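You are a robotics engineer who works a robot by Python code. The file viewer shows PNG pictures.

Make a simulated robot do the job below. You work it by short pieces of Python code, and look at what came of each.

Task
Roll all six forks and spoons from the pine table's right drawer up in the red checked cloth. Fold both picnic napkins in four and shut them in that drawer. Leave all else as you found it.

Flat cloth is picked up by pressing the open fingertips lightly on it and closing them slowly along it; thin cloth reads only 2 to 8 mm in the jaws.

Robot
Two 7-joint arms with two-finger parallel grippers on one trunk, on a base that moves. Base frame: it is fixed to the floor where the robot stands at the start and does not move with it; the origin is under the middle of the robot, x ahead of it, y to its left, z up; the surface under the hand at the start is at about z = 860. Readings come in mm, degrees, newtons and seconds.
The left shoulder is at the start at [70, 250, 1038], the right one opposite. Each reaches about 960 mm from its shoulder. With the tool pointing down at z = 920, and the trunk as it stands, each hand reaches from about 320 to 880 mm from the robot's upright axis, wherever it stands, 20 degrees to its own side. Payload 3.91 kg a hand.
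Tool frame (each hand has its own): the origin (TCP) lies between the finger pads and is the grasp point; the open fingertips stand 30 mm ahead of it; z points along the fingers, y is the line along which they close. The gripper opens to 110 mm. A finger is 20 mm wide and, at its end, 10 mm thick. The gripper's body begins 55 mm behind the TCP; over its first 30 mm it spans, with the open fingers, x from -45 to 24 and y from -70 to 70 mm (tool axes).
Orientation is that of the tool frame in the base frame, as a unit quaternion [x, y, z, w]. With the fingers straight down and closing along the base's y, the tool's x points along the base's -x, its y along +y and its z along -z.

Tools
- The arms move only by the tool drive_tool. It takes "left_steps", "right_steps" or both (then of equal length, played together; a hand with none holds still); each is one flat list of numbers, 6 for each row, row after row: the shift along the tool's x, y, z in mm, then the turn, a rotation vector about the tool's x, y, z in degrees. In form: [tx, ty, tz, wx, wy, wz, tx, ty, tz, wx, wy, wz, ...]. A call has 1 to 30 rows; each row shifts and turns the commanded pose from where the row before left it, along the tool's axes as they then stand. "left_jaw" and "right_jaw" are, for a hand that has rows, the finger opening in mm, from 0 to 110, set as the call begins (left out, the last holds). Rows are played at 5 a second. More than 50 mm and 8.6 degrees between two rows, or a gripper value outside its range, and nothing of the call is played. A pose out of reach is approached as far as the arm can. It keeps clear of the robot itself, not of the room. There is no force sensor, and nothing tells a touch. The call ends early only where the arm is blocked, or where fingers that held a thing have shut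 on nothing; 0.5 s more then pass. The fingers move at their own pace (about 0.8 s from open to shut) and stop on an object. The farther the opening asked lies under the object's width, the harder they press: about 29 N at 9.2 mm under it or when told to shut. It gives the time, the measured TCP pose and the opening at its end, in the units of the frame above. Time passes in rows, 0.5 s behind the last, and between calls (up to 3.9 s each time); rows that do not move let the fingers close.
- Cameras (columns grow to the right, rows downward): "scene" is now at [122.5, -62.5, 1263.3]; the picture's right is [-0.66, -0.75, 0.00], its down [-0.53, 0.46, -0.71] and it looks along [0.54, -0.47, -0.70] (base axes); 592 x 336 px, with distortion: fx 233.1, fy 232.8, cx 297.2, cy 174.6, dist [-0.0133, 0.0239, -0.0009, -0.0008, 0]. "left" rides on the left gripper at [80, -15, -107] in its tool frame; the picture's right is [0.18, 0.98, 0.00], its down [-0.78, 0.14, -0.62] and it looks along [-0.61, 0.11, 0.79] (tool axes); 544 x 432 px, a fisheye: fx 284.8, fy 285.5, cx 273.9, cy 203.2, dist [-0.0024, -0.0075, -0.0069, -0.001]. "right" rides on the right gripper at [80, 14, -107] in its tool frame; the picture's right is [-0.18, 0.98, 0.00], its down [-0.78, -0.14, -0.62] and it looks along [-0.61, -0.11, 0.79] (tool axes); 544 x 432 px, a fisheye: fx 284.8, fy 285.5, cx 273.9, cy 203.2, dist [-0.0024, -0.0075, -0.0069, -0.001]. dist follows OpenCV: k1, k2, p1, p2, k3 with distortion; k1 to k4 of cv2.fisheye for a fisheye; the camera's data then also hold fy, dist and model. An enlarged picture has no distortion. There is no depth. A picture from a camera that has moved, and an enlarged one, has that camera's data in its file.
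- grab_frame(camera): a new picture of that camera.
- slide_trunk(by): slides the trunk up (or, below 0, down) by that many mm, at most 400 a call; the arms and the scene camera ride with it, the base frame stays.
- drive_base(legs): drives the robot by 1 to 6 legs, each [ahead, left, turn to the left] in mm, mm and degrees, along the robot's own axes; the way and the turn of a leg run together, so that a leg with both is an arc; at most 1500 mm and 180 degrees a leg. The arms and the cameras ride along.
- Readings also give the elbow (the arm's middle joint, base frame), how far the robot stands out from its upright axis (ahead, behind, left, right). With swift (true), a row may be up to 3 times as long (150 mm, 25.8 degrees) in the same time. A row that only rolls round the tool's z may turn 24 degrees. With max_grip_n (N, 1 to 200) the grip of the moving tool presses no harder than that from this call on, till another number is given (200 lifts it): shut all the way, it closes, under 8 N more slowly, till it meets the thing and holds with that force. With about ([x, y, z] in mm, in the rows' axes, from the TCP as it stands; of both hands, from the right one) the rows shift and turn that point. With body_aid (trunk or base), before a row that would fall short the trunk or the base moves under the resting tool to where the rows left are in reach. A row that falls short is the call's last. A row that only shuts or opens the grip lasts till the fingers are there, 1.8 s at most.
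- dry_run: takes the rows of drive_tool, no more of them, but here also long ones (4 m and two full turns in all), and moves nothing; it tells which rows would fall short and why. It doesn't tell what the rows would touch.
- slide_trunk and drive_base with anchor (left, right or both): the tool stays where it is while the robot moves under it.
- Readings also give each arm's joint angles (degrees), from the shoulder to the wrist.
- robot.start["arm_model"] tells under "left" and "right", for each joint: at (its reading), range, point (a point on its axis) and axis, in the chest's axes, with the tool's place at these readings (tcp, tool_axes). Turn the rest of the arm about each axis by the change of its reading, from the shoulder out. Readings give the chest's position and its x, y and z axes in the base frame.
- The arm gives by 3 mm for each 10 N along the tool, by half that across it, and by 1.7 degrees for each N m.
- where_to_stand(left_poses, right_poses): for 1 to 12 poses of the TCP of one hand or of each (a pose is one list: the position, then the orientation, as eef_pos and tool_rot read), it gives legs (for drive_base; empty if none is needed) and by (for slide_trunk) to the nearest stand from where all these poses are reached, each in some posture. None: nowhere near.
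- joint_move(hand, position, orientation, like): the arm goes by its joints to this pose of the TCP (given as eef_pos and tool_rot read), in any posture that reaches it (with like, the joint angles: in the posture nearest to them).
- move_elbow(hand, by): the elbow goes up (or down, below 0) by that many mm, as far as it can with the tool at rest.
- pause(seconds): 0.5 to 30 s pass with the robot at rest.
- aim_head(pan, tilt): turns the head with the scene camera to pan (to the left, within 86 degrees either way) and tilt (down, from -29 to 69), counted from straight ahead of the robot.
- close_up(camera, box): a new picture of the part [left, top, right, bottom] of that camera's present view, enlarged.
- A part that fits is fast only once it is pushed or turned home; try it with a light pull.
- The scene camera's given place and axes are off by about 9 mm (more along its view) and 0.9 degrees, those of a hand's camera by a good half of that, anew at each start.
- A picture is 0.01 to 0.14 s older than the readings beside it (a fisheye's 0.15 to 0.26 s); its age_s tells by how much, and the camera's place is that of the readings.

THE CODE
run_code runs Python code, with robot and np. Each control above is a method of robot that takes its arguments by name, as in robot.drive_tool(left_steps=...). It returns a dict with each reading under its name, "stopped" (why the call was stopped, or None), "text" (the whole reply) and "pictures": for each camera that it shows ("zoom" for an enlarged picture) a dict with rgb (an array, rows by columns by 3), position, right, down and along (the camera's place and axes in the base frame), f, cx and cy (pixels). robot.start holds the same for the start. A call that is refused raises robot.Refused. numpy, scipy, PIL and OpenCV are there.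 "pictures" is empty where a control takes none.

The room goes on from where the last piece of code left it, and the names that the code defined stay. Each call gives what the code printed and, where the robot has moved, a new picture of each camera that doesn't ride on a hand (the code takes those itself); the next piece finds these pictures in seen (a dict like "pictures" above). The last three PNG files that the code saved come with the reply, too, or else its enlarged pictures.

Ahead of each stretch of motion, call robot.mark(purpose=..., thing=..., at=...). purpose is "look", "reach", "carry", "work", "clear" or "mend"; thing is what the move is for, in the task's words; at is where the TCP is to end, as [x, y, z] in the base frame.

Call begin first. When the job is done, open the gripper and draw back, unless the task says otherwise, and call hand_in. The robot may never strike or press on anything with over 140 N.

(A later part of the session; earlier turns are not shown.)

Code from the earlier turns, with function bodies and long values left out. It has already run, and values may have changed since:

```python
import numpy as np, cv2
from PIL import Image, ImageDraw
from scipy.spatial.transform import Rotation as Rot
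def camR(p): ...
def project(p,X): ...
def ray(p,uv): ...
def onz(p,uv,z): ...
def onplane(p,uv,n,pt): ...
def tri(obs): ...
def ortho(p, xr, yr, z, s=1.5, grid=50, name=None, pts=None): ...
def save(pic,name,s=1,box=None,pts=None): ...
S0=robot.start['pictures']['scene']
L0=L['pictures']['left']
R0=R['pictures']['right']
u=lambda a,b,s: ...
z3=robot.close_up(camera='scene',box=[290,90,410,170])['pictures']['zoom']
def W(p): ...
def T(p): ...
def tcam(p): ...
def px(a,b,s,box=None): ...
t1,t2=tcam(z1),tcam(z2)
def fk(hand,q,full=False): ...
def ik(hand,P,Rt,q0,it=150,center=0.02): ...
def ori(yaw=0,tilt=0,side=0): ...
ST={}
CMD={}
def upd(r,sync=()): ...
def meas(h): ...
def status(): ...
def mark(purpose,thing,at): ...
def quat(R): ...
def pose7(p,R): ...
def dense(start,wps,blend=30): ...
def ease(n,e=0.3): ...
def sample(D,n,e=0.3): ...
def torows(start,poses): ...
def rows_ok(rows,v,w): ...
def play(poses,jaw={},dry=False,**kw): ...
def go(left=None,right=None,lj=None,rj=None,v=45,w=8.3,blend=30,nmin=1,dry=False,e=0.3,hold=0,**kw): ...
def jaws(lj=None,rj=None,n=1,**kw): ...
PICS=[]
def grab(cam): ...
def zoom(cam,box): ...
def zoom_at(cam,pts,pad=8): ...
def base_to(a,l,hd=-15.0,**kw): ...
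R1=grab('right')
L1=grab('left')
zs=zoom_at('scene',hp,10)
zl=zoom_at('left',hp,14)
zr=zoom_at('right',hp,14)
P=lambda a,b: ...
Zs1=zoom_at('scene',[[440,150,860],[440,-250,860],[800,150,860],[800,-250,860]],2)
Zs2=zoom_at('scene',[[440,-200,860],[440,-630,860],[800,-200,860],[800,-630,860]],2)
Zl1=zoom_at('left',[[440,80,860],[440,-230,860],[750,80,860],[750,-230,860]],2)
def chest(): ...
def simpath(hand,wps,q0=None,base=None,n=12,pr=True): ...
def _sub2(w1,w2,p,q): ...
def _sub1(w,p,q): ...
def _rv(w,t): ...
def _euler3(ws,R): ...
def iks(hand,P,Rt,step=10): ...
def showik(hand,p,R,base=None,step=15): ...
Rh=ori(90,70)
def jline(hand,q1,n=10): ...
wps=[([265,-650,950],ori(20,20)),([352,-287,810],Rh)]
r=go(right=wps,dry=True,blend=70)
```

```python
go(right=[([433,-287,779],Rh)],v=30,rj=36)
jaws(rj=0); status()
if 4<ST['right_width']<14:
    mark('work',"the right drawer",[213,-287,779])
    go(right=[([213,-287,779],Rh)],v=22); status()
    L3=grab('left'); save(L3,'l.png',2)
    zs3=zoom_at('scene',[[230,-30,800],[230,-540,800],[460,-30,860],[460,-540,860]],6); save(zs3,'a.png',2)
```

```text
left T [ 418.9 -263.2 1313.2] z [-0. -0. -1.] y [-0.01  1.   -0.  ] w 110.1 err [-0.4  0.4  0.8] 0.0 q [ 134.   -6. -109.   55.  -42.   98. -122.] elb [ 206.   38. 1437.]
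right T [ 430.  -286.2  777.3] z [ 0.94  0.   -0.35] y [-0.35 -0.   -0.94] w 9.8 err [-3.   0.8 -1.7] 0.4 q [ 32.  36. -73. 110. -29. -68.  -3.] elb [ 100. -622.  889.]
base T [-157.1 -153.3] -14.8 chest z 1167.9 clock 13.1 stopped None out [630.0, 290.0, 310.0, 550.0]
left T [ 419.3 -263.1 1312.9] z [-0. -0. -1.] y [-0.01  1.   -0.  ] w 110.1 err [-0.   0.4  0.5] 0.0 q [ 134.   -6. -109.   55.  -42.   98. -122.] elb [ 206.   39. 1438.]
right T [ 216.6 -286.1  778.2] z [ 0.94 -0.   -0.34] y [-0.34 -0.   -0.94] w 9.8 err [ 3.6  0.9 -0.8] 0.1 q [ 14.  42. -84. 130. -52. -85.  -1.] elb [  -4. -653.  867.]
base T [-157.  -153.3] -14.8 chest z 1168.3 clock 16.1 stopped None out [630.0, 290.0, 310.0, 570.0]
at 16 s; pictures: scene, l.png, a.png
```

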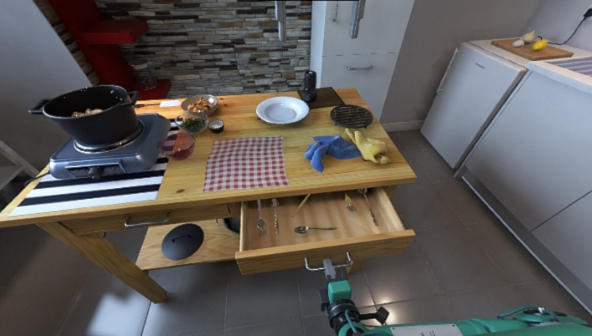

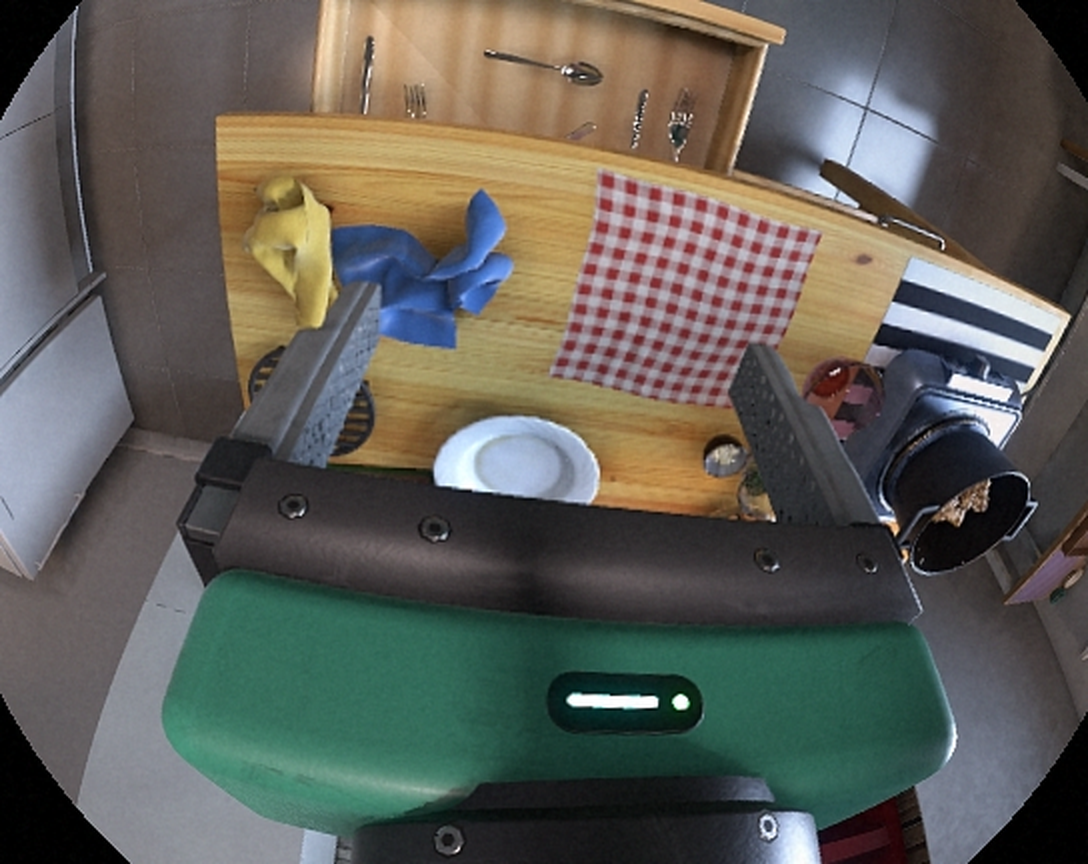

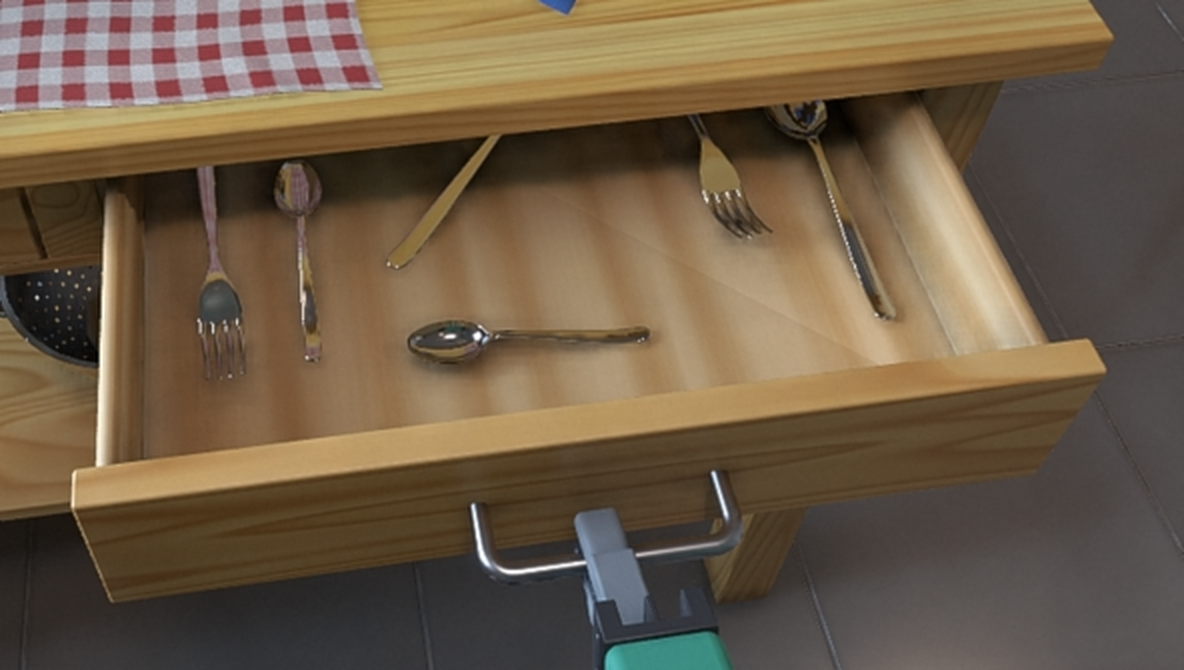

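```python
mark('work',"the right drawer",[85,-287,779])
c0=CMD['right']
r=upd(robot.drive_base(legs=[[-130,0,0]]),('left','right')); status()
L4=grab('left'); save(L4,'l.png',2)
zs4=zoom_at('scene',[[100,-30,800],[100,-540,800],[460,-30,860],[460,-540,860]],6); save(zs4,'a.png',2)
```

```text
left T [ 287.7 -263.9 1313. ] z [-0. -0. -1.] y [-0.01  1.   -0.  ] w 110.1 err [0. 0. 0.] 0.0 q [ 134.   -6. -109.   56.  -42.   98. -122.] elb [  74.   38. 1438.]
right T [  89.4 -287.3  781.4] z [ 0.94 -0.   -0.33] y [-0.33 -0.   -0.94] w 9.8 err [0. 0. 0.] 0.0 q [ 15.  42. -84. 130. -52. -85.  -1.] elb [-134. -653.  868.]
base T [-284.2 -150.8] -15.1 chest z 1168.4 clock 17.8 stopped None out [630.0, 290.0, 310.0, 580.0]
at 18 s; pictures: scene, l.png, a.png
```

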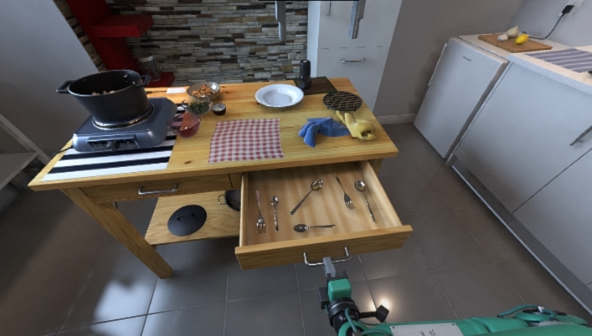

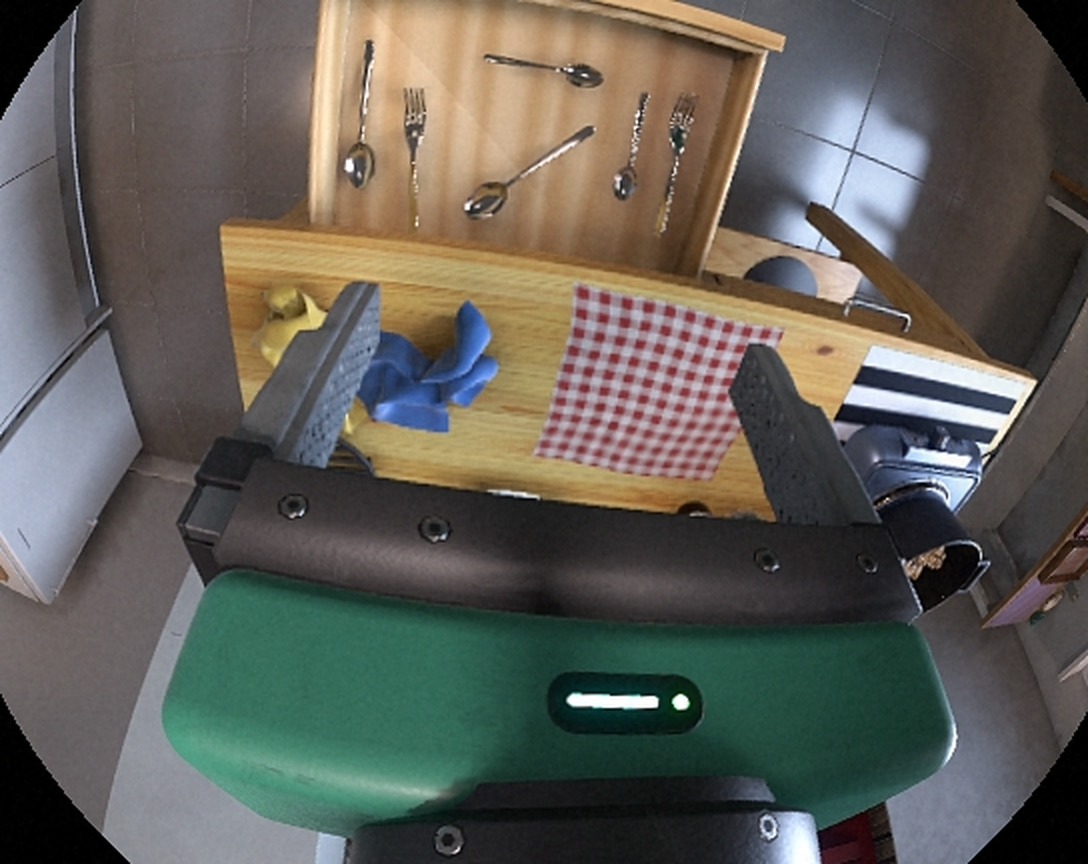

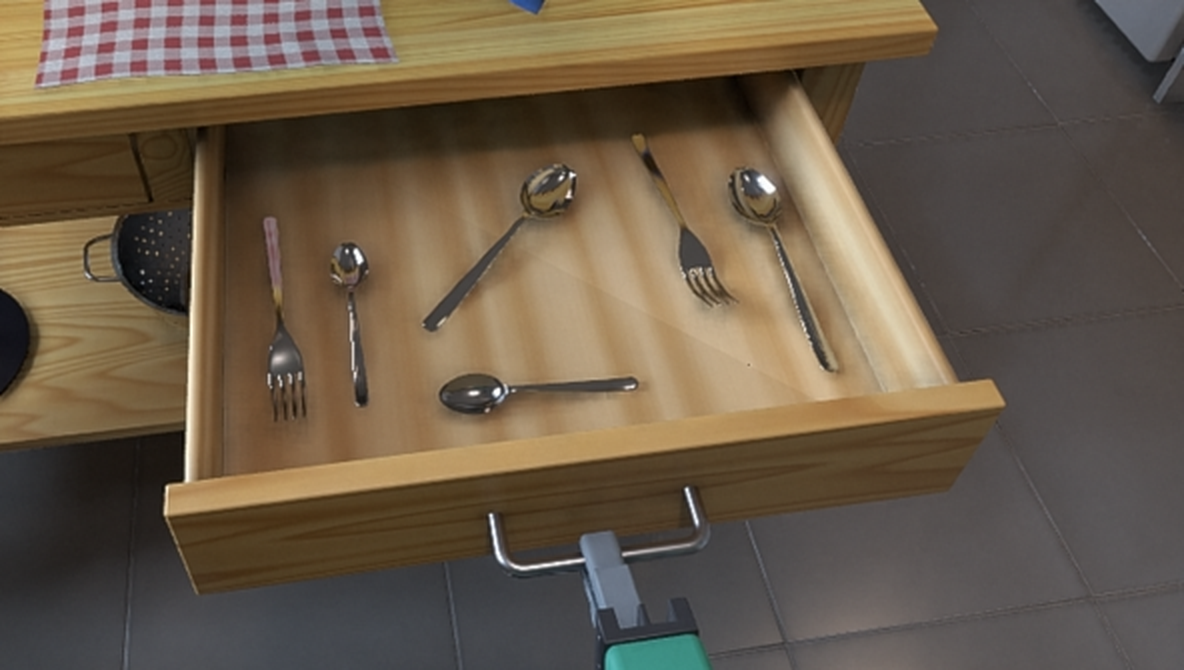

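```python
from scipy.optimize import least_squares
cl=[[440,120,860],[440,-260,860],[780,120,860],[780,-260,860]]
Zs4c=zoom_at('scene',cl,2); Zl4c=zoom_at('left',cl,2)
dr=[[150,-50,740],[150,-520,740],[460,-50,740],[460,-520,740]]
Zl4d=zoom_at('left',dr,2); Zs4d=zoom_at('scene',dr,2)
def tc(p,cam): q=tcam(p); q['cam']=cam; return q
views=dict(S0=tc(S0,'scene'),L0=tc(L0,'left'),R0=tc(R0,'right'),S1=Zs1,L1=Zl1,R1=R1,L3=L3,S4=Zs4c,L4=Zl4c)
ims=[]
for k,v in views.items():
    im=ortho(v,(440,760),(-240,90),860,1.3); cv2.putText(im,k,(150,40),0,1,(255,0,255),2); ims.append(im)
Image.fromarray(np.vstack([np.hstack(ims[i:i+3]) for i in (0,3,6)])).save('a.png')
ortho(Zl4d,(100,480),(-560,-20),738,2,name='b.png'); ortho(Zs4d,(100,480),(-560,-20),738,2,name='c.png')
```

```text
at 18 s; pictures: a.png, b.png, c.png
```

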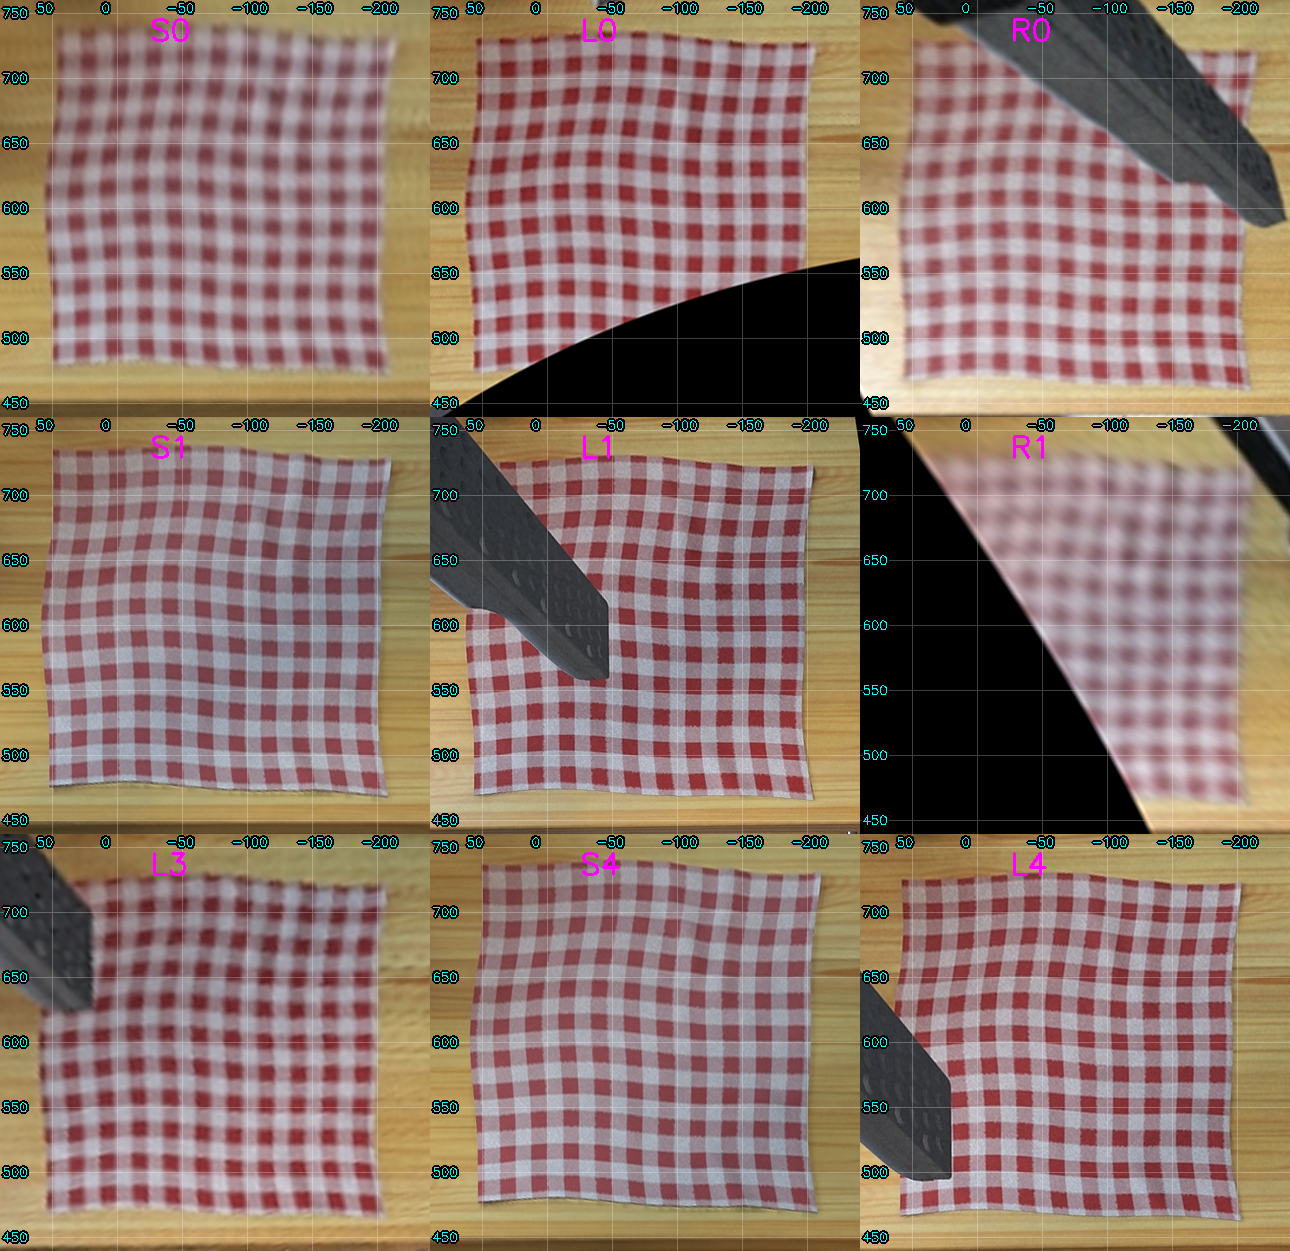

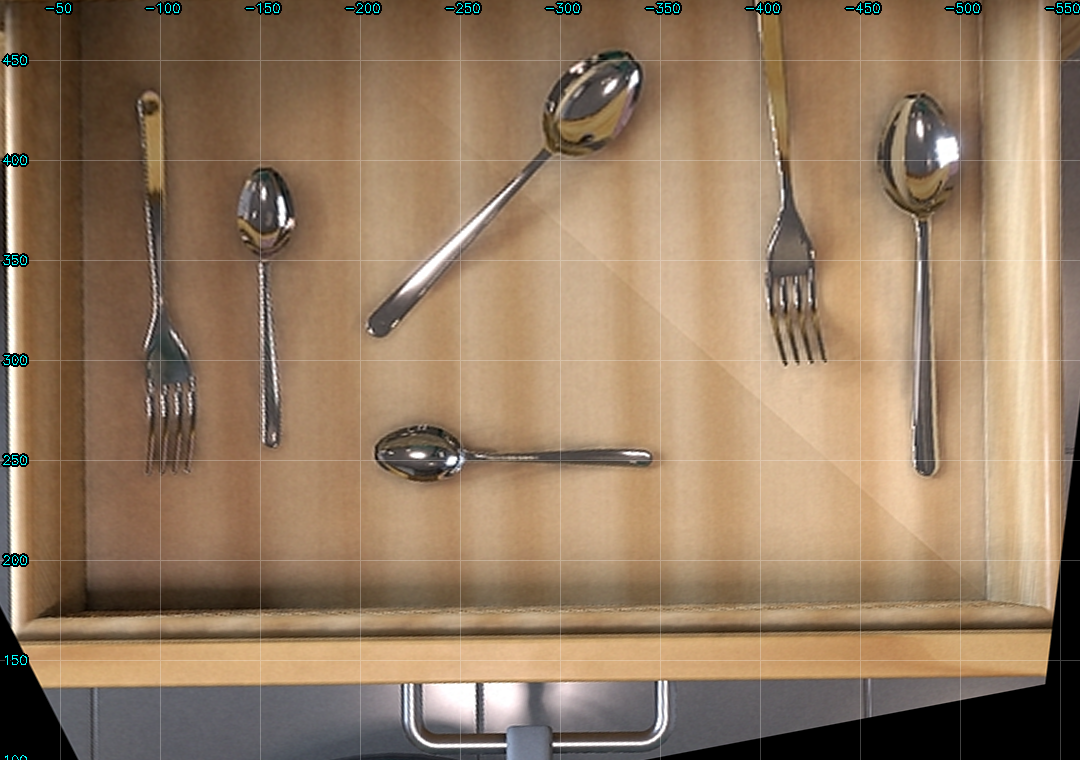

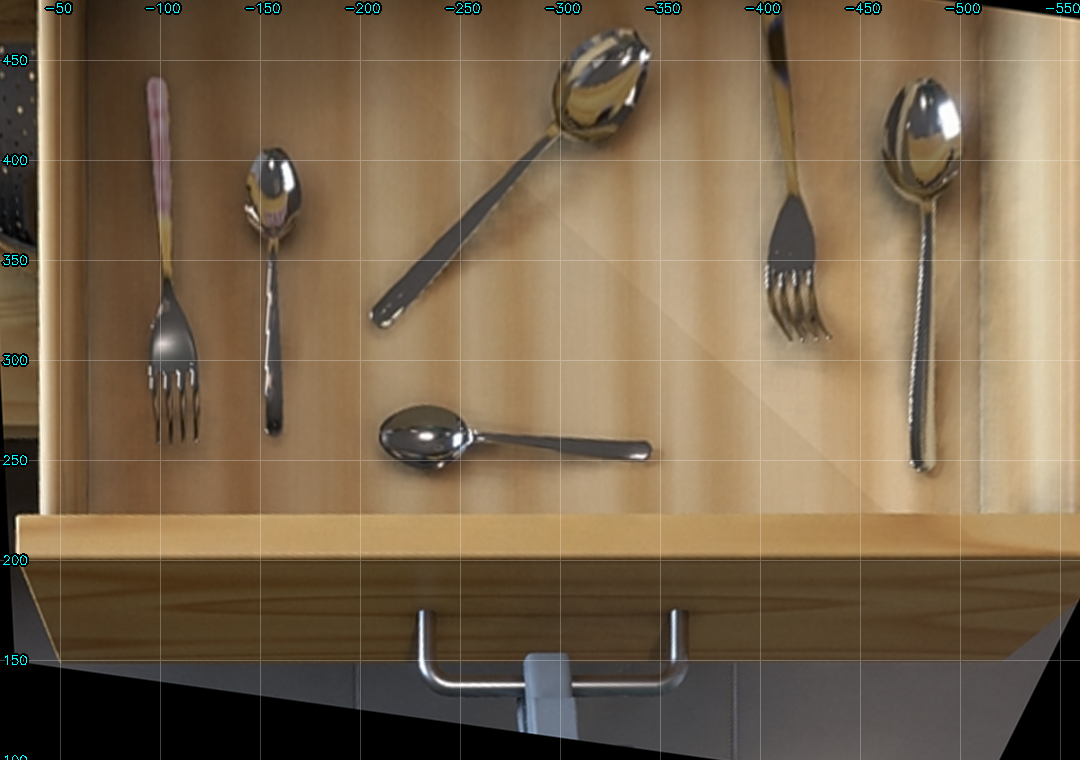

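```python
s=2.0; xr=(440,760); yr=(-240,90)
def og(v):
    im=ortho(v,xr,yr,860,s,grid=0).astype(np.float32); g=im[...,1]/(im[...,0]+10); return cv2.GaussianBlur(g,(0,0),3.0)
ref=og(views['S1']); OBS=[]  # (view, point id, uv)
grid=[(a,l) for a in (495,545,600,655,708) for l in (30,-25,-78,-130,-182)]
for k,v in views.items():
    g=og(v); sh=[]
    for i,(a,l) in enumerate(grid):
        r=int((xr[1]-a)*s); c=int((yr[1]-l)*s); h=36; m=21
        ex=dict(S0=(3,-2),L0=(-3,4),R0=(-7,2),S1=(0,0),L1=(-6,4),R1=(-8,0),L3=(-7,5),S4=(2,1),L4=(-7,7))[k]
        r2=r-int(ex[0]*s); c2=c-int(ex[1]*s); m=14
        res=cv2.matchTemplate(g[r2-h-m:r2+h+m+1,c2-h-m:c2+h+m+1],ref[r-h:r+h+1,c-h:c+h+1],cv2.TM_CCOEFF_NORMED)
        _,mx,_,(u_,v_)=cv2.minMaxLoc(res)
        if mx<0.88 or not(0<u_<2*m and 0<v_<2*m): continue
        du=0.5*(res[v_,u_-1]-res[v_,u_+1])/(res[v_,u_-1]-2*mx+res[v_,u_+1]); dv=0.5*(res[v_-1,u_]-res[v_+1,u_])/(res[v_-1,u_]-2*mx+res[v_+1,u_])
        X=[xr[1]-(r2+v_+dv-m)/s,yr[1]-(c2+u_+du-m)/s,860]; OBS.append((k,'g%d'%i,ray(v,project(v,X)))); sh.append([X[0]-a,X[1]-l])
    print(k,len(sh),np.round(np.mean(sh,0),1) if sh else None,np.round(np.std(sh,0),1) if sh else None)
def add(k,pid,pic,uv): OBS.append((k,pid,ray(pic,uv)))
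add('S1','hR',zs,P(688,335));add('L1','hR',zl,P(194,338));add('R1','hR',zr,P(135,407))
add('S1','hL',zs,P(218,381));add('L1','hL',zl,P(664,425));add('R1','hL',zr,P(562,340))
add('S1','fR',zs,P(652,242));add('R1','fR',zr,P(116,499));add('S1','fL',zs,P(204,288));add('R1','fL',zr,P(524,436))
add('S0','fR',t1,P(503,220));add('S0','fL',t1,P(355,275))
add('L1','blue',zl,P(251,732));add('R1','blue',zr,P(362,714));add('S0','blue',t1,P(459,118));add('R0','blue',t2,P(609,381))
def addo(k,pid,pic,a,l,z): add(k,pid,pic,project(pic,[a,l,z]))
addo('S1','blue',Zs2,509.5,-318,860); addo('S1','blue2',Zs2,707.5,-324,860); add('R0','blue2',t2,P(545,685)); add('L0','blue2',views['L0'],px(125,141,2)); add('L1','blue2',L1,px(438,418,2)); add('L4','blue2',L4,px(448,432,2)); add('S0','blue2',tcam(z3),P(146,206))
o2=lambda c,r:(480-r/2,-20-c/2,738)
for pid,pl,ps in (('e1',(149,91),(156,78)),('e2',(271,447),(274,436)),('e3',(653,458),(652,451)),('e4',(373,334),(378,325)),('e5',(927,477),(922,472)),('e6',(825,362),(830,338)),('e7',(148,472),(157,442)),('dc',(1048,684),None)):
    if ps is None: continue
    addo('L4',pid,Zl4d,*o2(*pl)); addo('S4',pid,Zs4d,*o2(*ps))
pids=sorted({o[1] for o in OBS}); vk=list(views); cams=['scene','left','right']
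def tri_r(os):
    A=sum(np.eye(3)-np.outer(r,r) for o,r in os); b=sum((np.eye(3)-np.outer(r,r))@o for o,r in os); return np.linalg.solve(A+1e-9*np.eye(3),b)
X0=np.array([tri_r([(views[k]['position'],r) for k,p,r in OBS if p==q]) for q in pids])
oi=np.array([vk.index(o[0]) for o in OBS]); op=np.array([pids.index(o[1]) for o in OBS]); orr=np.array([o[2] for o in OBS])
VR=np.array([camR(views[k]) for k in vk]); VP=np.array([views[k]['position'] for k in vk]); VC=np.array([cams.index(views[k]['cam']) for k in vk])
rc=np.einsum('nij,ni->nj',VR[oi],orr); isg=np.array([p[0]=='g' for p in pids])
def res(x):
    cm=x[:18].reshape(3,6); vv=x[18:18+6*len(vk)].reshape(-1,6); z0=x[18+6*len(vk)]; X=x[19+6*len(vk):].reshape(-1,3)
    R=Rot.from_rotvec(np.radians(vv[:,3:])).as_matrix()@VR@Rot.from_rotvec(np.radians(cm[VC,3:])).as_matrix()
    Pp=VP+np.einsum('nij,nj->ni',VR,cm[VC,:3])+vv[:,:3]
    d=X[op]-Pp[oi]; d/=np.linalg.norm(d,axis=1)[:,None]; r=np.einsum('nij,nj->ni',R[oi],rc)
    sg=np.array([[4,4,7,.5,.5,.5],[2.5,2.5,3.5,.3,.3,.3],[2.5,2.5,3.5,.3,.3,.3]])
    sv=np.where(VC[:,None]==0,np.array([1,1,.7,.1,.1,.12]),np.array([2,2,2,.25,.25,.25]))
    return np.r_[((d-r)/0.0012).ravel(),(cm/sg).ravel(),(vv/sv).ravel(),(X[isg,2]-z0)/0.5,(z0-861)/5]
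sol=least_squares(res,np.r_[np.zeros(18+6*len(vk)),861,X0.ravel()],loss='soft_l1')
x=sol.x; CM=dict(zip(cams,x[:18].reshape(3,6))); print({k:v.round(2) for k,v in CM.items()}); print('z0',x[18+6*len(vk)], 'rms',np.sqrt(np.mean(res(x)[:3*len(OBS)]**2)))
print(x[18:18+6*len(vk)].reshape(-1,6).round(2))
for p_,X in zip(pids,x[19+6*len(vk):].reshape(-1,3)):
    if p_[0]!='g': print(p_,X.round(1))
```

```text
S0 25 [ 3.  -2.5] [0.2 0.1]
L0 19 [-1.4  4.6] [1.  0.4]
R0 18 [-7.3 -0.3] [0.8 1.5]
S1 25 [ 0. -0.] [0. 0.]
L1 20 [-5.2  4.6] [1.1 0.5]
R1 13 [-5.5  0.2] [0.4 1.1]
L3 23 [-6.7  2.4] [1.1 0.4]
S4 25 [1.3 0.6] [0.2 0.3]
L4 22 [-7.1  7.1] [1.  0.7]
{'scene': array([-0.13,  0.84, -9.32, -0.13,  0.15, -0.13]), 'left': array([-2.58, -1.26, -4.26, -0.33, -0.3 ,  0.37]), 'right': array([ 1.08,  1.11,  4.51, -0.22,  0.07, -0.02])}
z0 860.405440955421 rms 0.25392126426472
[[-0.5   0.4  -0.25 -0.    0.04  0.06]
 [-0.67 -0.09  0.31  0.01  0.01  0.02]
 [ 1.51  1.16 -0.37 -0.   -0.09  0.07]
 [ 0.3  -0.1   0.11  0.02 -0.01 -0.05]
 [-0.99 -0.96  0.43 -0.01 -0.06 -0.12]
 [-0.26 -0.22  0.04  0.04 -0.05 -0.03]
 [-0.7  -0.13  1.48  0.06 -0.09 -0.03]
 [ 0.15 -0.09  0.14 -0.01 -0.02 -0.01]
 [ 1.73 -0.43 -2.94 -0.04 -0.02 -0.12]]
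blue [ 507.9 -320.1  860.6]
blue2 [ 705.4 -326.8  860.2]
e1 [441.5 -98.5 732.3]
e2 [ 261.1 -158.2  730.8]
e3 [ 253.6 -351.   731. ]
e4 [ 317.6 -210.7  731.2]
e5 [ 242.6 -488.8  731.8]
e6 [ 298.7 -434.3  749.3]
e7 [ 248.1 -100.3  747. ]
fL [ 477.2 -229.9  777.3]
fR [ 478.5 -349.9  776.3]
hL [ 444.8 -231.1  776.6]
hR [ 446.7 -350.4  774.1]
at 18 s; pictures: none, as the robot has not moved
```

```python
src5=r'''
def fix(p):
    if p.get('fixed'): return p
    c=CM[p['cam']]; R=camR(p); q=dict(p); q['position']=p['position']+R@c[:3]; R=R@Rot.from_rotvec(np.radians(c[3:])).as_matrix()
    q['right'],q['down'],q['along']=R[:,0],R[:,1],R[:,2]; q['fixed']=True; return q
def _fin(p,cam):
    p=tcam(p); p['cam']=cam; p=fix(p)
    if cam!='scene': p['tool']=meas(cam); p['w']=ST[cam+'_width']
    PICS.append(p); return p
def grab(cam): return _fin(robot.grab_frame(camera=cam)['pictures'][cam],cam)
def zoom(cam,box): return _fin(robot.close_up(camera=cam,box=[int(x) for x in box])['pictures']['zoom'],cam)
def inframe(p,o,R):
    q=dict(p); q['position']=R.T@(p['position']-o)
    for k in ('right','down','along'): q[k]=R.T@p[k]
    return q
def box3(a0,a1,l0,l1,z0,z1=None): return [[a,l,z] for a in (a0,a1) for l in (l0,l1) for z in (z0,z0 if z1 is None else z1)]
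'''
exec(src5); open('h.py','a').write(src5)
Zl4d=fix(Zl4d); Zs4d=fix(Zs4d)
ortho(Zl4d,(100,500),(-560,-20),735,2,name='b.png')
# finger outline in tool plane x=+10 : frame a=-toolz (up), l=tool y, z = tool x
ims=[]
for cam in ('left','right'):
    p=zoom(cam,[90,120,480,290]); o,R=p['tool']; F=np.stack([-R[:,2],R[:,1],R[:,0]],1)
    ims.append(ortho(inframe(p,o,F),(-45,60),(-90,90),10,5,grid=10))
Image.fromarray(np.vstack(ims)).save('a.png')
o2=lambda c,r:(480-r/2,-20-c/2,738)
zl_=views['L4']
raw=lambda p,q: project(dict(p,**{k:views[q][k] for k in ('position','right','down','along')}),np.zeros(3))
def rawp(p,vk_): return dict(p,**{k:views[vk_][k] for k in ('position','right','down','along')})
print('front top right corner',tri([(Zl4d,project(rawp(Zl4d,'L4'),o2(1048,684))),(zs4:=fix(zs4),px(1004,403,2))]))
print('front top left corner',tri([(fix(L4),px(784,35,2)),(zs4,px(167,515,2))]))
for c in (79,36,12): print('left wall',[onz(Zl4d,project(rawp(Zl4d,'L4'),o2(c,350)),z)[1].round(1) for z in (729,790,800,810)])
for c in (983,1040,1060): print('right wall',[onz(Zl4d,project(rawp(Zl4d,'L4'),o2(c,350)),z)[1].round(1) for z in (729,790,800,810)])
```

```text
front top right corner (array([ 143.92194582, -513.31479987,  845.64704884]), [8.3, 8.3])
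front top left corner (array([146.99269841, -49.11559465, 831.22161056]), [0.5, 0.5])
left wall [np.float64(-58.9), np.float64(-78.4), np.float64(-81.6), np.float64(-84.8)]
left wall [np.float64(-37.0), np.float64(-58.4), np.float64(-62.0), np.float64(-65.5)]
left wall [np.float64(-24.8), np.float64(-47.3), np.float64(-51.0), np.float64(-54.7)]
right wall [np.float64(-518.9), np.float64(-498.0), np.float64(-494.6), np.float64(-491.2)]
right wall [np.float64(-547.9), np.float64(-524.5), np.float64(-520.6), np.float64(-516.8)]
right wall [np.float64(-558.1), np.float64(-533.7), np.float64(-529.7), np.float64(-525.8)]
at 18 s; pictures: b.png, a.png
```

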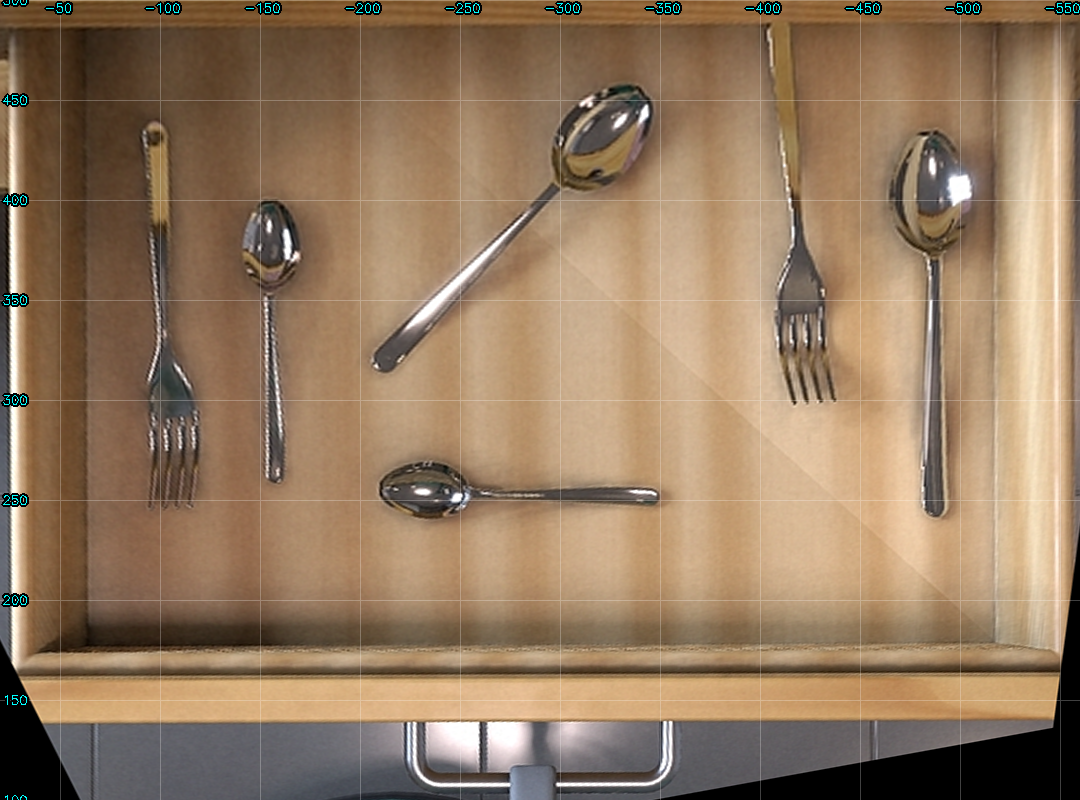

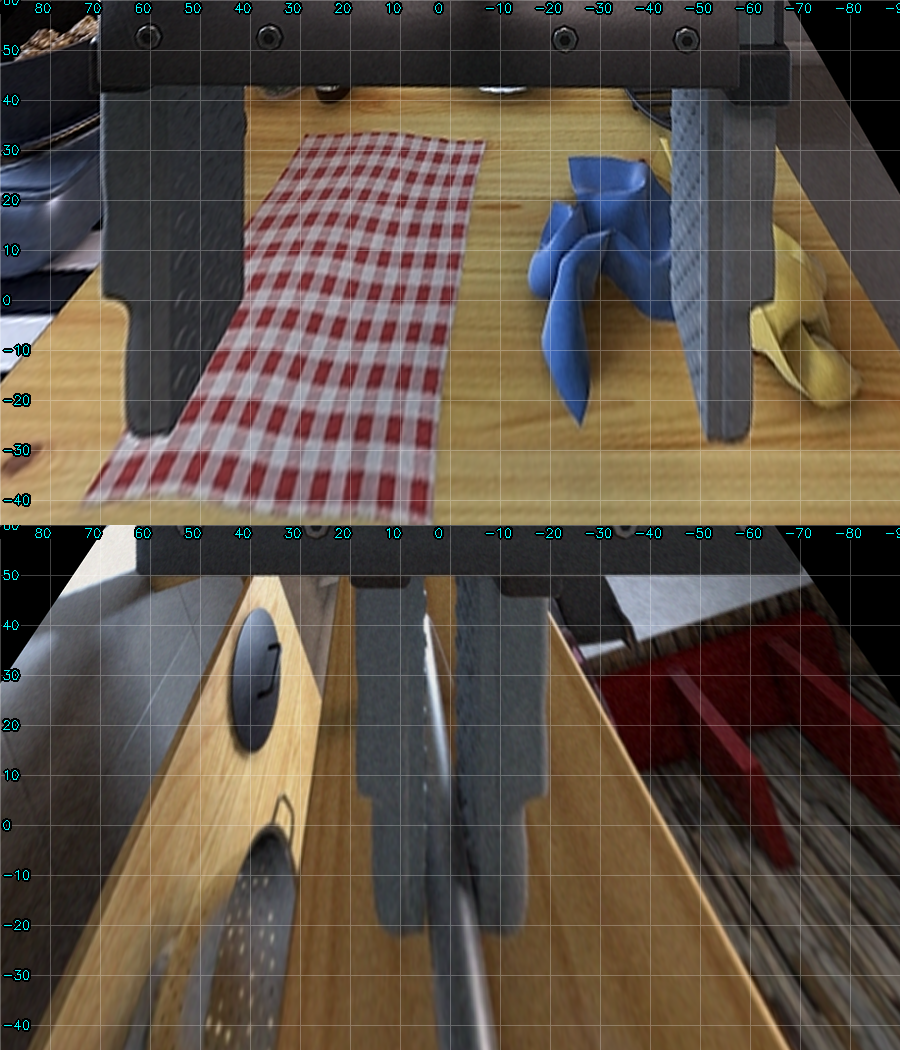

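```python
CMs=CM; CM={k:np.zeros(6) for k in CMs}
fa=zoom('left',[150,130,215,195]); fb=zoom('left',[345,160,410,225])
CM=CMs
def tipimg(p,o,R,w,box=None,s=1):
    pts=[o+R@np.array([x,y*w/2,30]) for y in (-1,1) for x in (10,-10)]
    save(p,'t.png',s,box,pts); return np.array(Image.open('t.png'))
oL,RL=meas('left'); upd0=dict(ST); ST.update({k:v for k,v in robot.start.items() if k not in('pictures','text')}); oR0,RR0=meas('right'); ST.update(upd0)
Image.fromarray(np.hstack([tipimg(fa,oL,RL,110.1),tipimg(fb,oL,RL,110.1)])).save('a.png')
Image.fromarray(np.hstack([tipimg(t2,oR0,RR0,110.1,(130,390,230,490),5),tipimg(t2,oR0,RR0,110.1,(444,340,544,440),5)])).save('b.png')
```

```text
at 18 s; pictures: a.png, t.png, b.png
```

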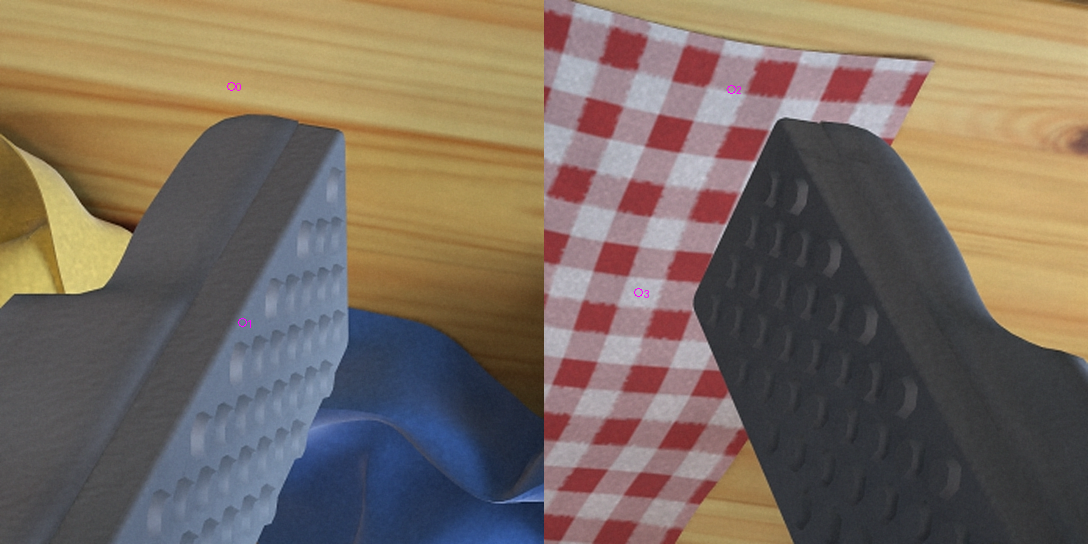

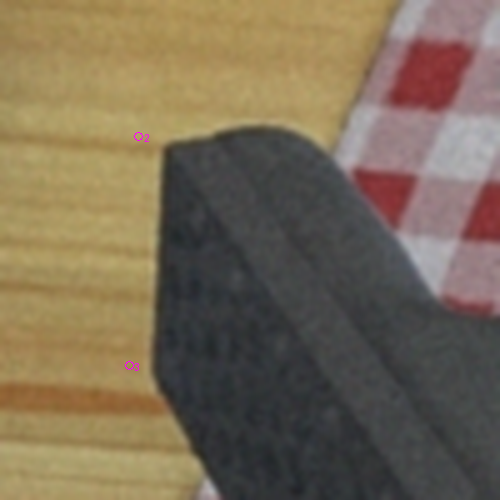

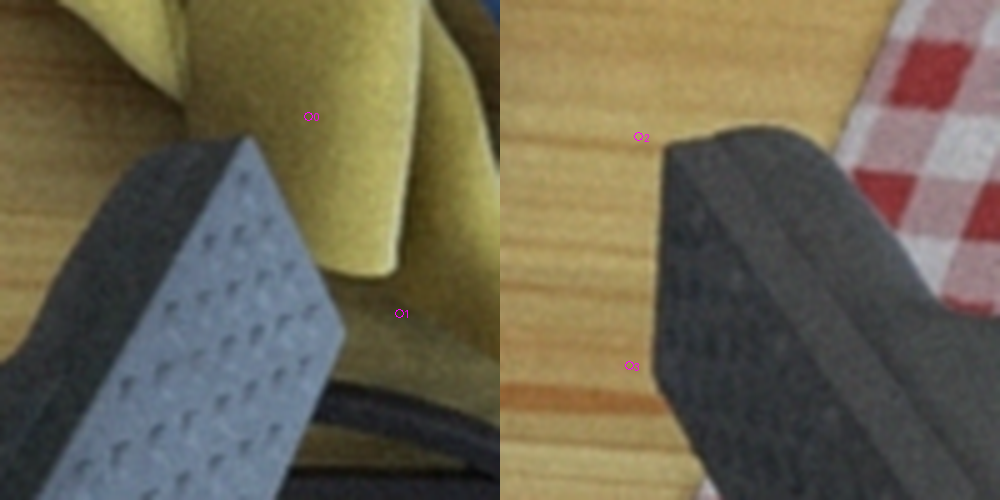

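```python
FO=[]
def addf(cam,pic,uv,o,R,x,y):
    pt=inframe(pic,o,R); FO.append((cams.index(cam),camR(pt),pt['position'],camR(pic).T@ray(pic,uv),x,y))
addf('left',fa,(338,128),oL,RL,1,-1);addf('left',fa,(349,347),oL,RL,-1,-1);addf('left',fb,(237,118),oL,RL,1,1);addf('left',fb,(150,305),oL,RL,-1,1)
addf('right',t2,px(248,136,5,(130,390)),oR0,RR0,1,-1);addf('right',t2,px(346,337,5,(130,390)),oR0,RR0,-1,-1);addf('right',t2,px(163,145,5,(444,340)),oR0,RR0,1,1);addf('right',t2,px(155,388,5,(444,340)),oR0,RR0,-1,1)
def res2(x):
    g=x[-3:]; cm=x[:18].reshape(3,6); out=[]
    for c,R,p,r,sx,sy in FO:
        d=np.array([sx*g[0],sy*g[1],g[2]])-(p+R@cm[c,:3]); d/=np.linalg.norm(d)
        out.append((d-R@Rot.from_rotvec(np.radians(cm[c,3:])).as_matrix()@r)/0.0012)
    return np.r_[res(x[:-3]),np.ravel(out),(g-[9.7,55.05,29.7])/[.7,.3,.5]]
sol2=least_squares(res2,np.r_[sol.x,10,55,30],loss='soft_l1'); x=sol2.x
CM=dict(zip(cams,x[:18].reshape(3,6))); print({k:v.round(2) for k,v in CM.items()}); print('z0',x[18+6*len(vk)],'g',x[-3:], 'rms',np.sqrt(np.mean(res2(x)[:3*len(OBS)]**2)),res2(x)[-27:].round(1))
print(x[18:18+6*len(vk)].reshape(-1,6).round(2))
for p_,X in zip(pids,x[19+6*len(vk):-3].reshape(-1,3)):
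    if p_[0]!='g': print(p_,X.round(1))
Zl4d=zoom_at('left',dr,2); Zs4d=zoom_at('scene',dr,2)
ortho(Zl4d,(100,500),(-560,-20),738,2,name='b.png'); ortho(Zs4d,(100,500),(-560,-20),738,2,name='c.png')
```

```text
{'scene': array([ 2.84,  1.42, -9.29, -0.15,  0.08, -0.24]), 'left': array([-5.74, -1.9 , -5.91, -0.26, -0.19,  0.2 ]), 'right': array([ 0.78, -2.78,  8.78, -0.15,  0.22, -0.08])}
z0 860.050229442841 g [ 9.76766489 55.01386567 29.6048554 ] rms 0.2621896532855171 [-0.2  0.7  0.1 -0.5 -1.7 -0.8  1.3  0.5  0.4 -0.2 -0.3  0.1 -0.   0.1
  0.1 -0.2 -0.  -0.1 -0.6  0.6 -0.5  1.5 -0.8  1.3  0.1 -0.1 -0.2]
[[-0.4   0.28 -0.26 -0.    0.03  0.06]
 [-1.62  0.93 -0.7   0.13  0.13 -0.04]
 [ 0.89 -0.42  3.57  0.03 -0.17  0.08]
 [ 0.21 -0.11  0.1   0.02 -0.   -0.04]
 [-0.73 -0.11 -0.94  0.06 -0.04 -0.16]
 [ 0.26 -0.93  1.91  0.08 -0.21 -0.07]
 [-0.22  0.57  0.29  0.13 -0.07 -0.06]
 [ 0.08 -0.16  0.16 -0.02 -0.02 -0.01]
 [ 2.12 -0.04 -4.38  0.03 -0.02 -0.16]]
blue [ 506.5 -321.7  860.3]
blue2 [ 703.4 -327.7  860. ]
e1 [ 439.4 -100.6  732.3]
e2 [ 259.4 -160.7  730.8]
e3 [ 252.4 -353.4  731. ]
e4 [ 315.9 -213.   731.2]
e5 [ 241.8 -491.1  731.8]
e6 [ 297.7 -436.4  749.2]
e7 [ 246.3 -102.8  747.1]
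fL [ 475.6 -231.8  777.3]
fR [ 476.7 -351.4  776.6]
hL [ 443.2 -233.2  776.7]
hR [ 445.2 -352.1  774.5]
at 18 s; pictures: b.png, c.png
```

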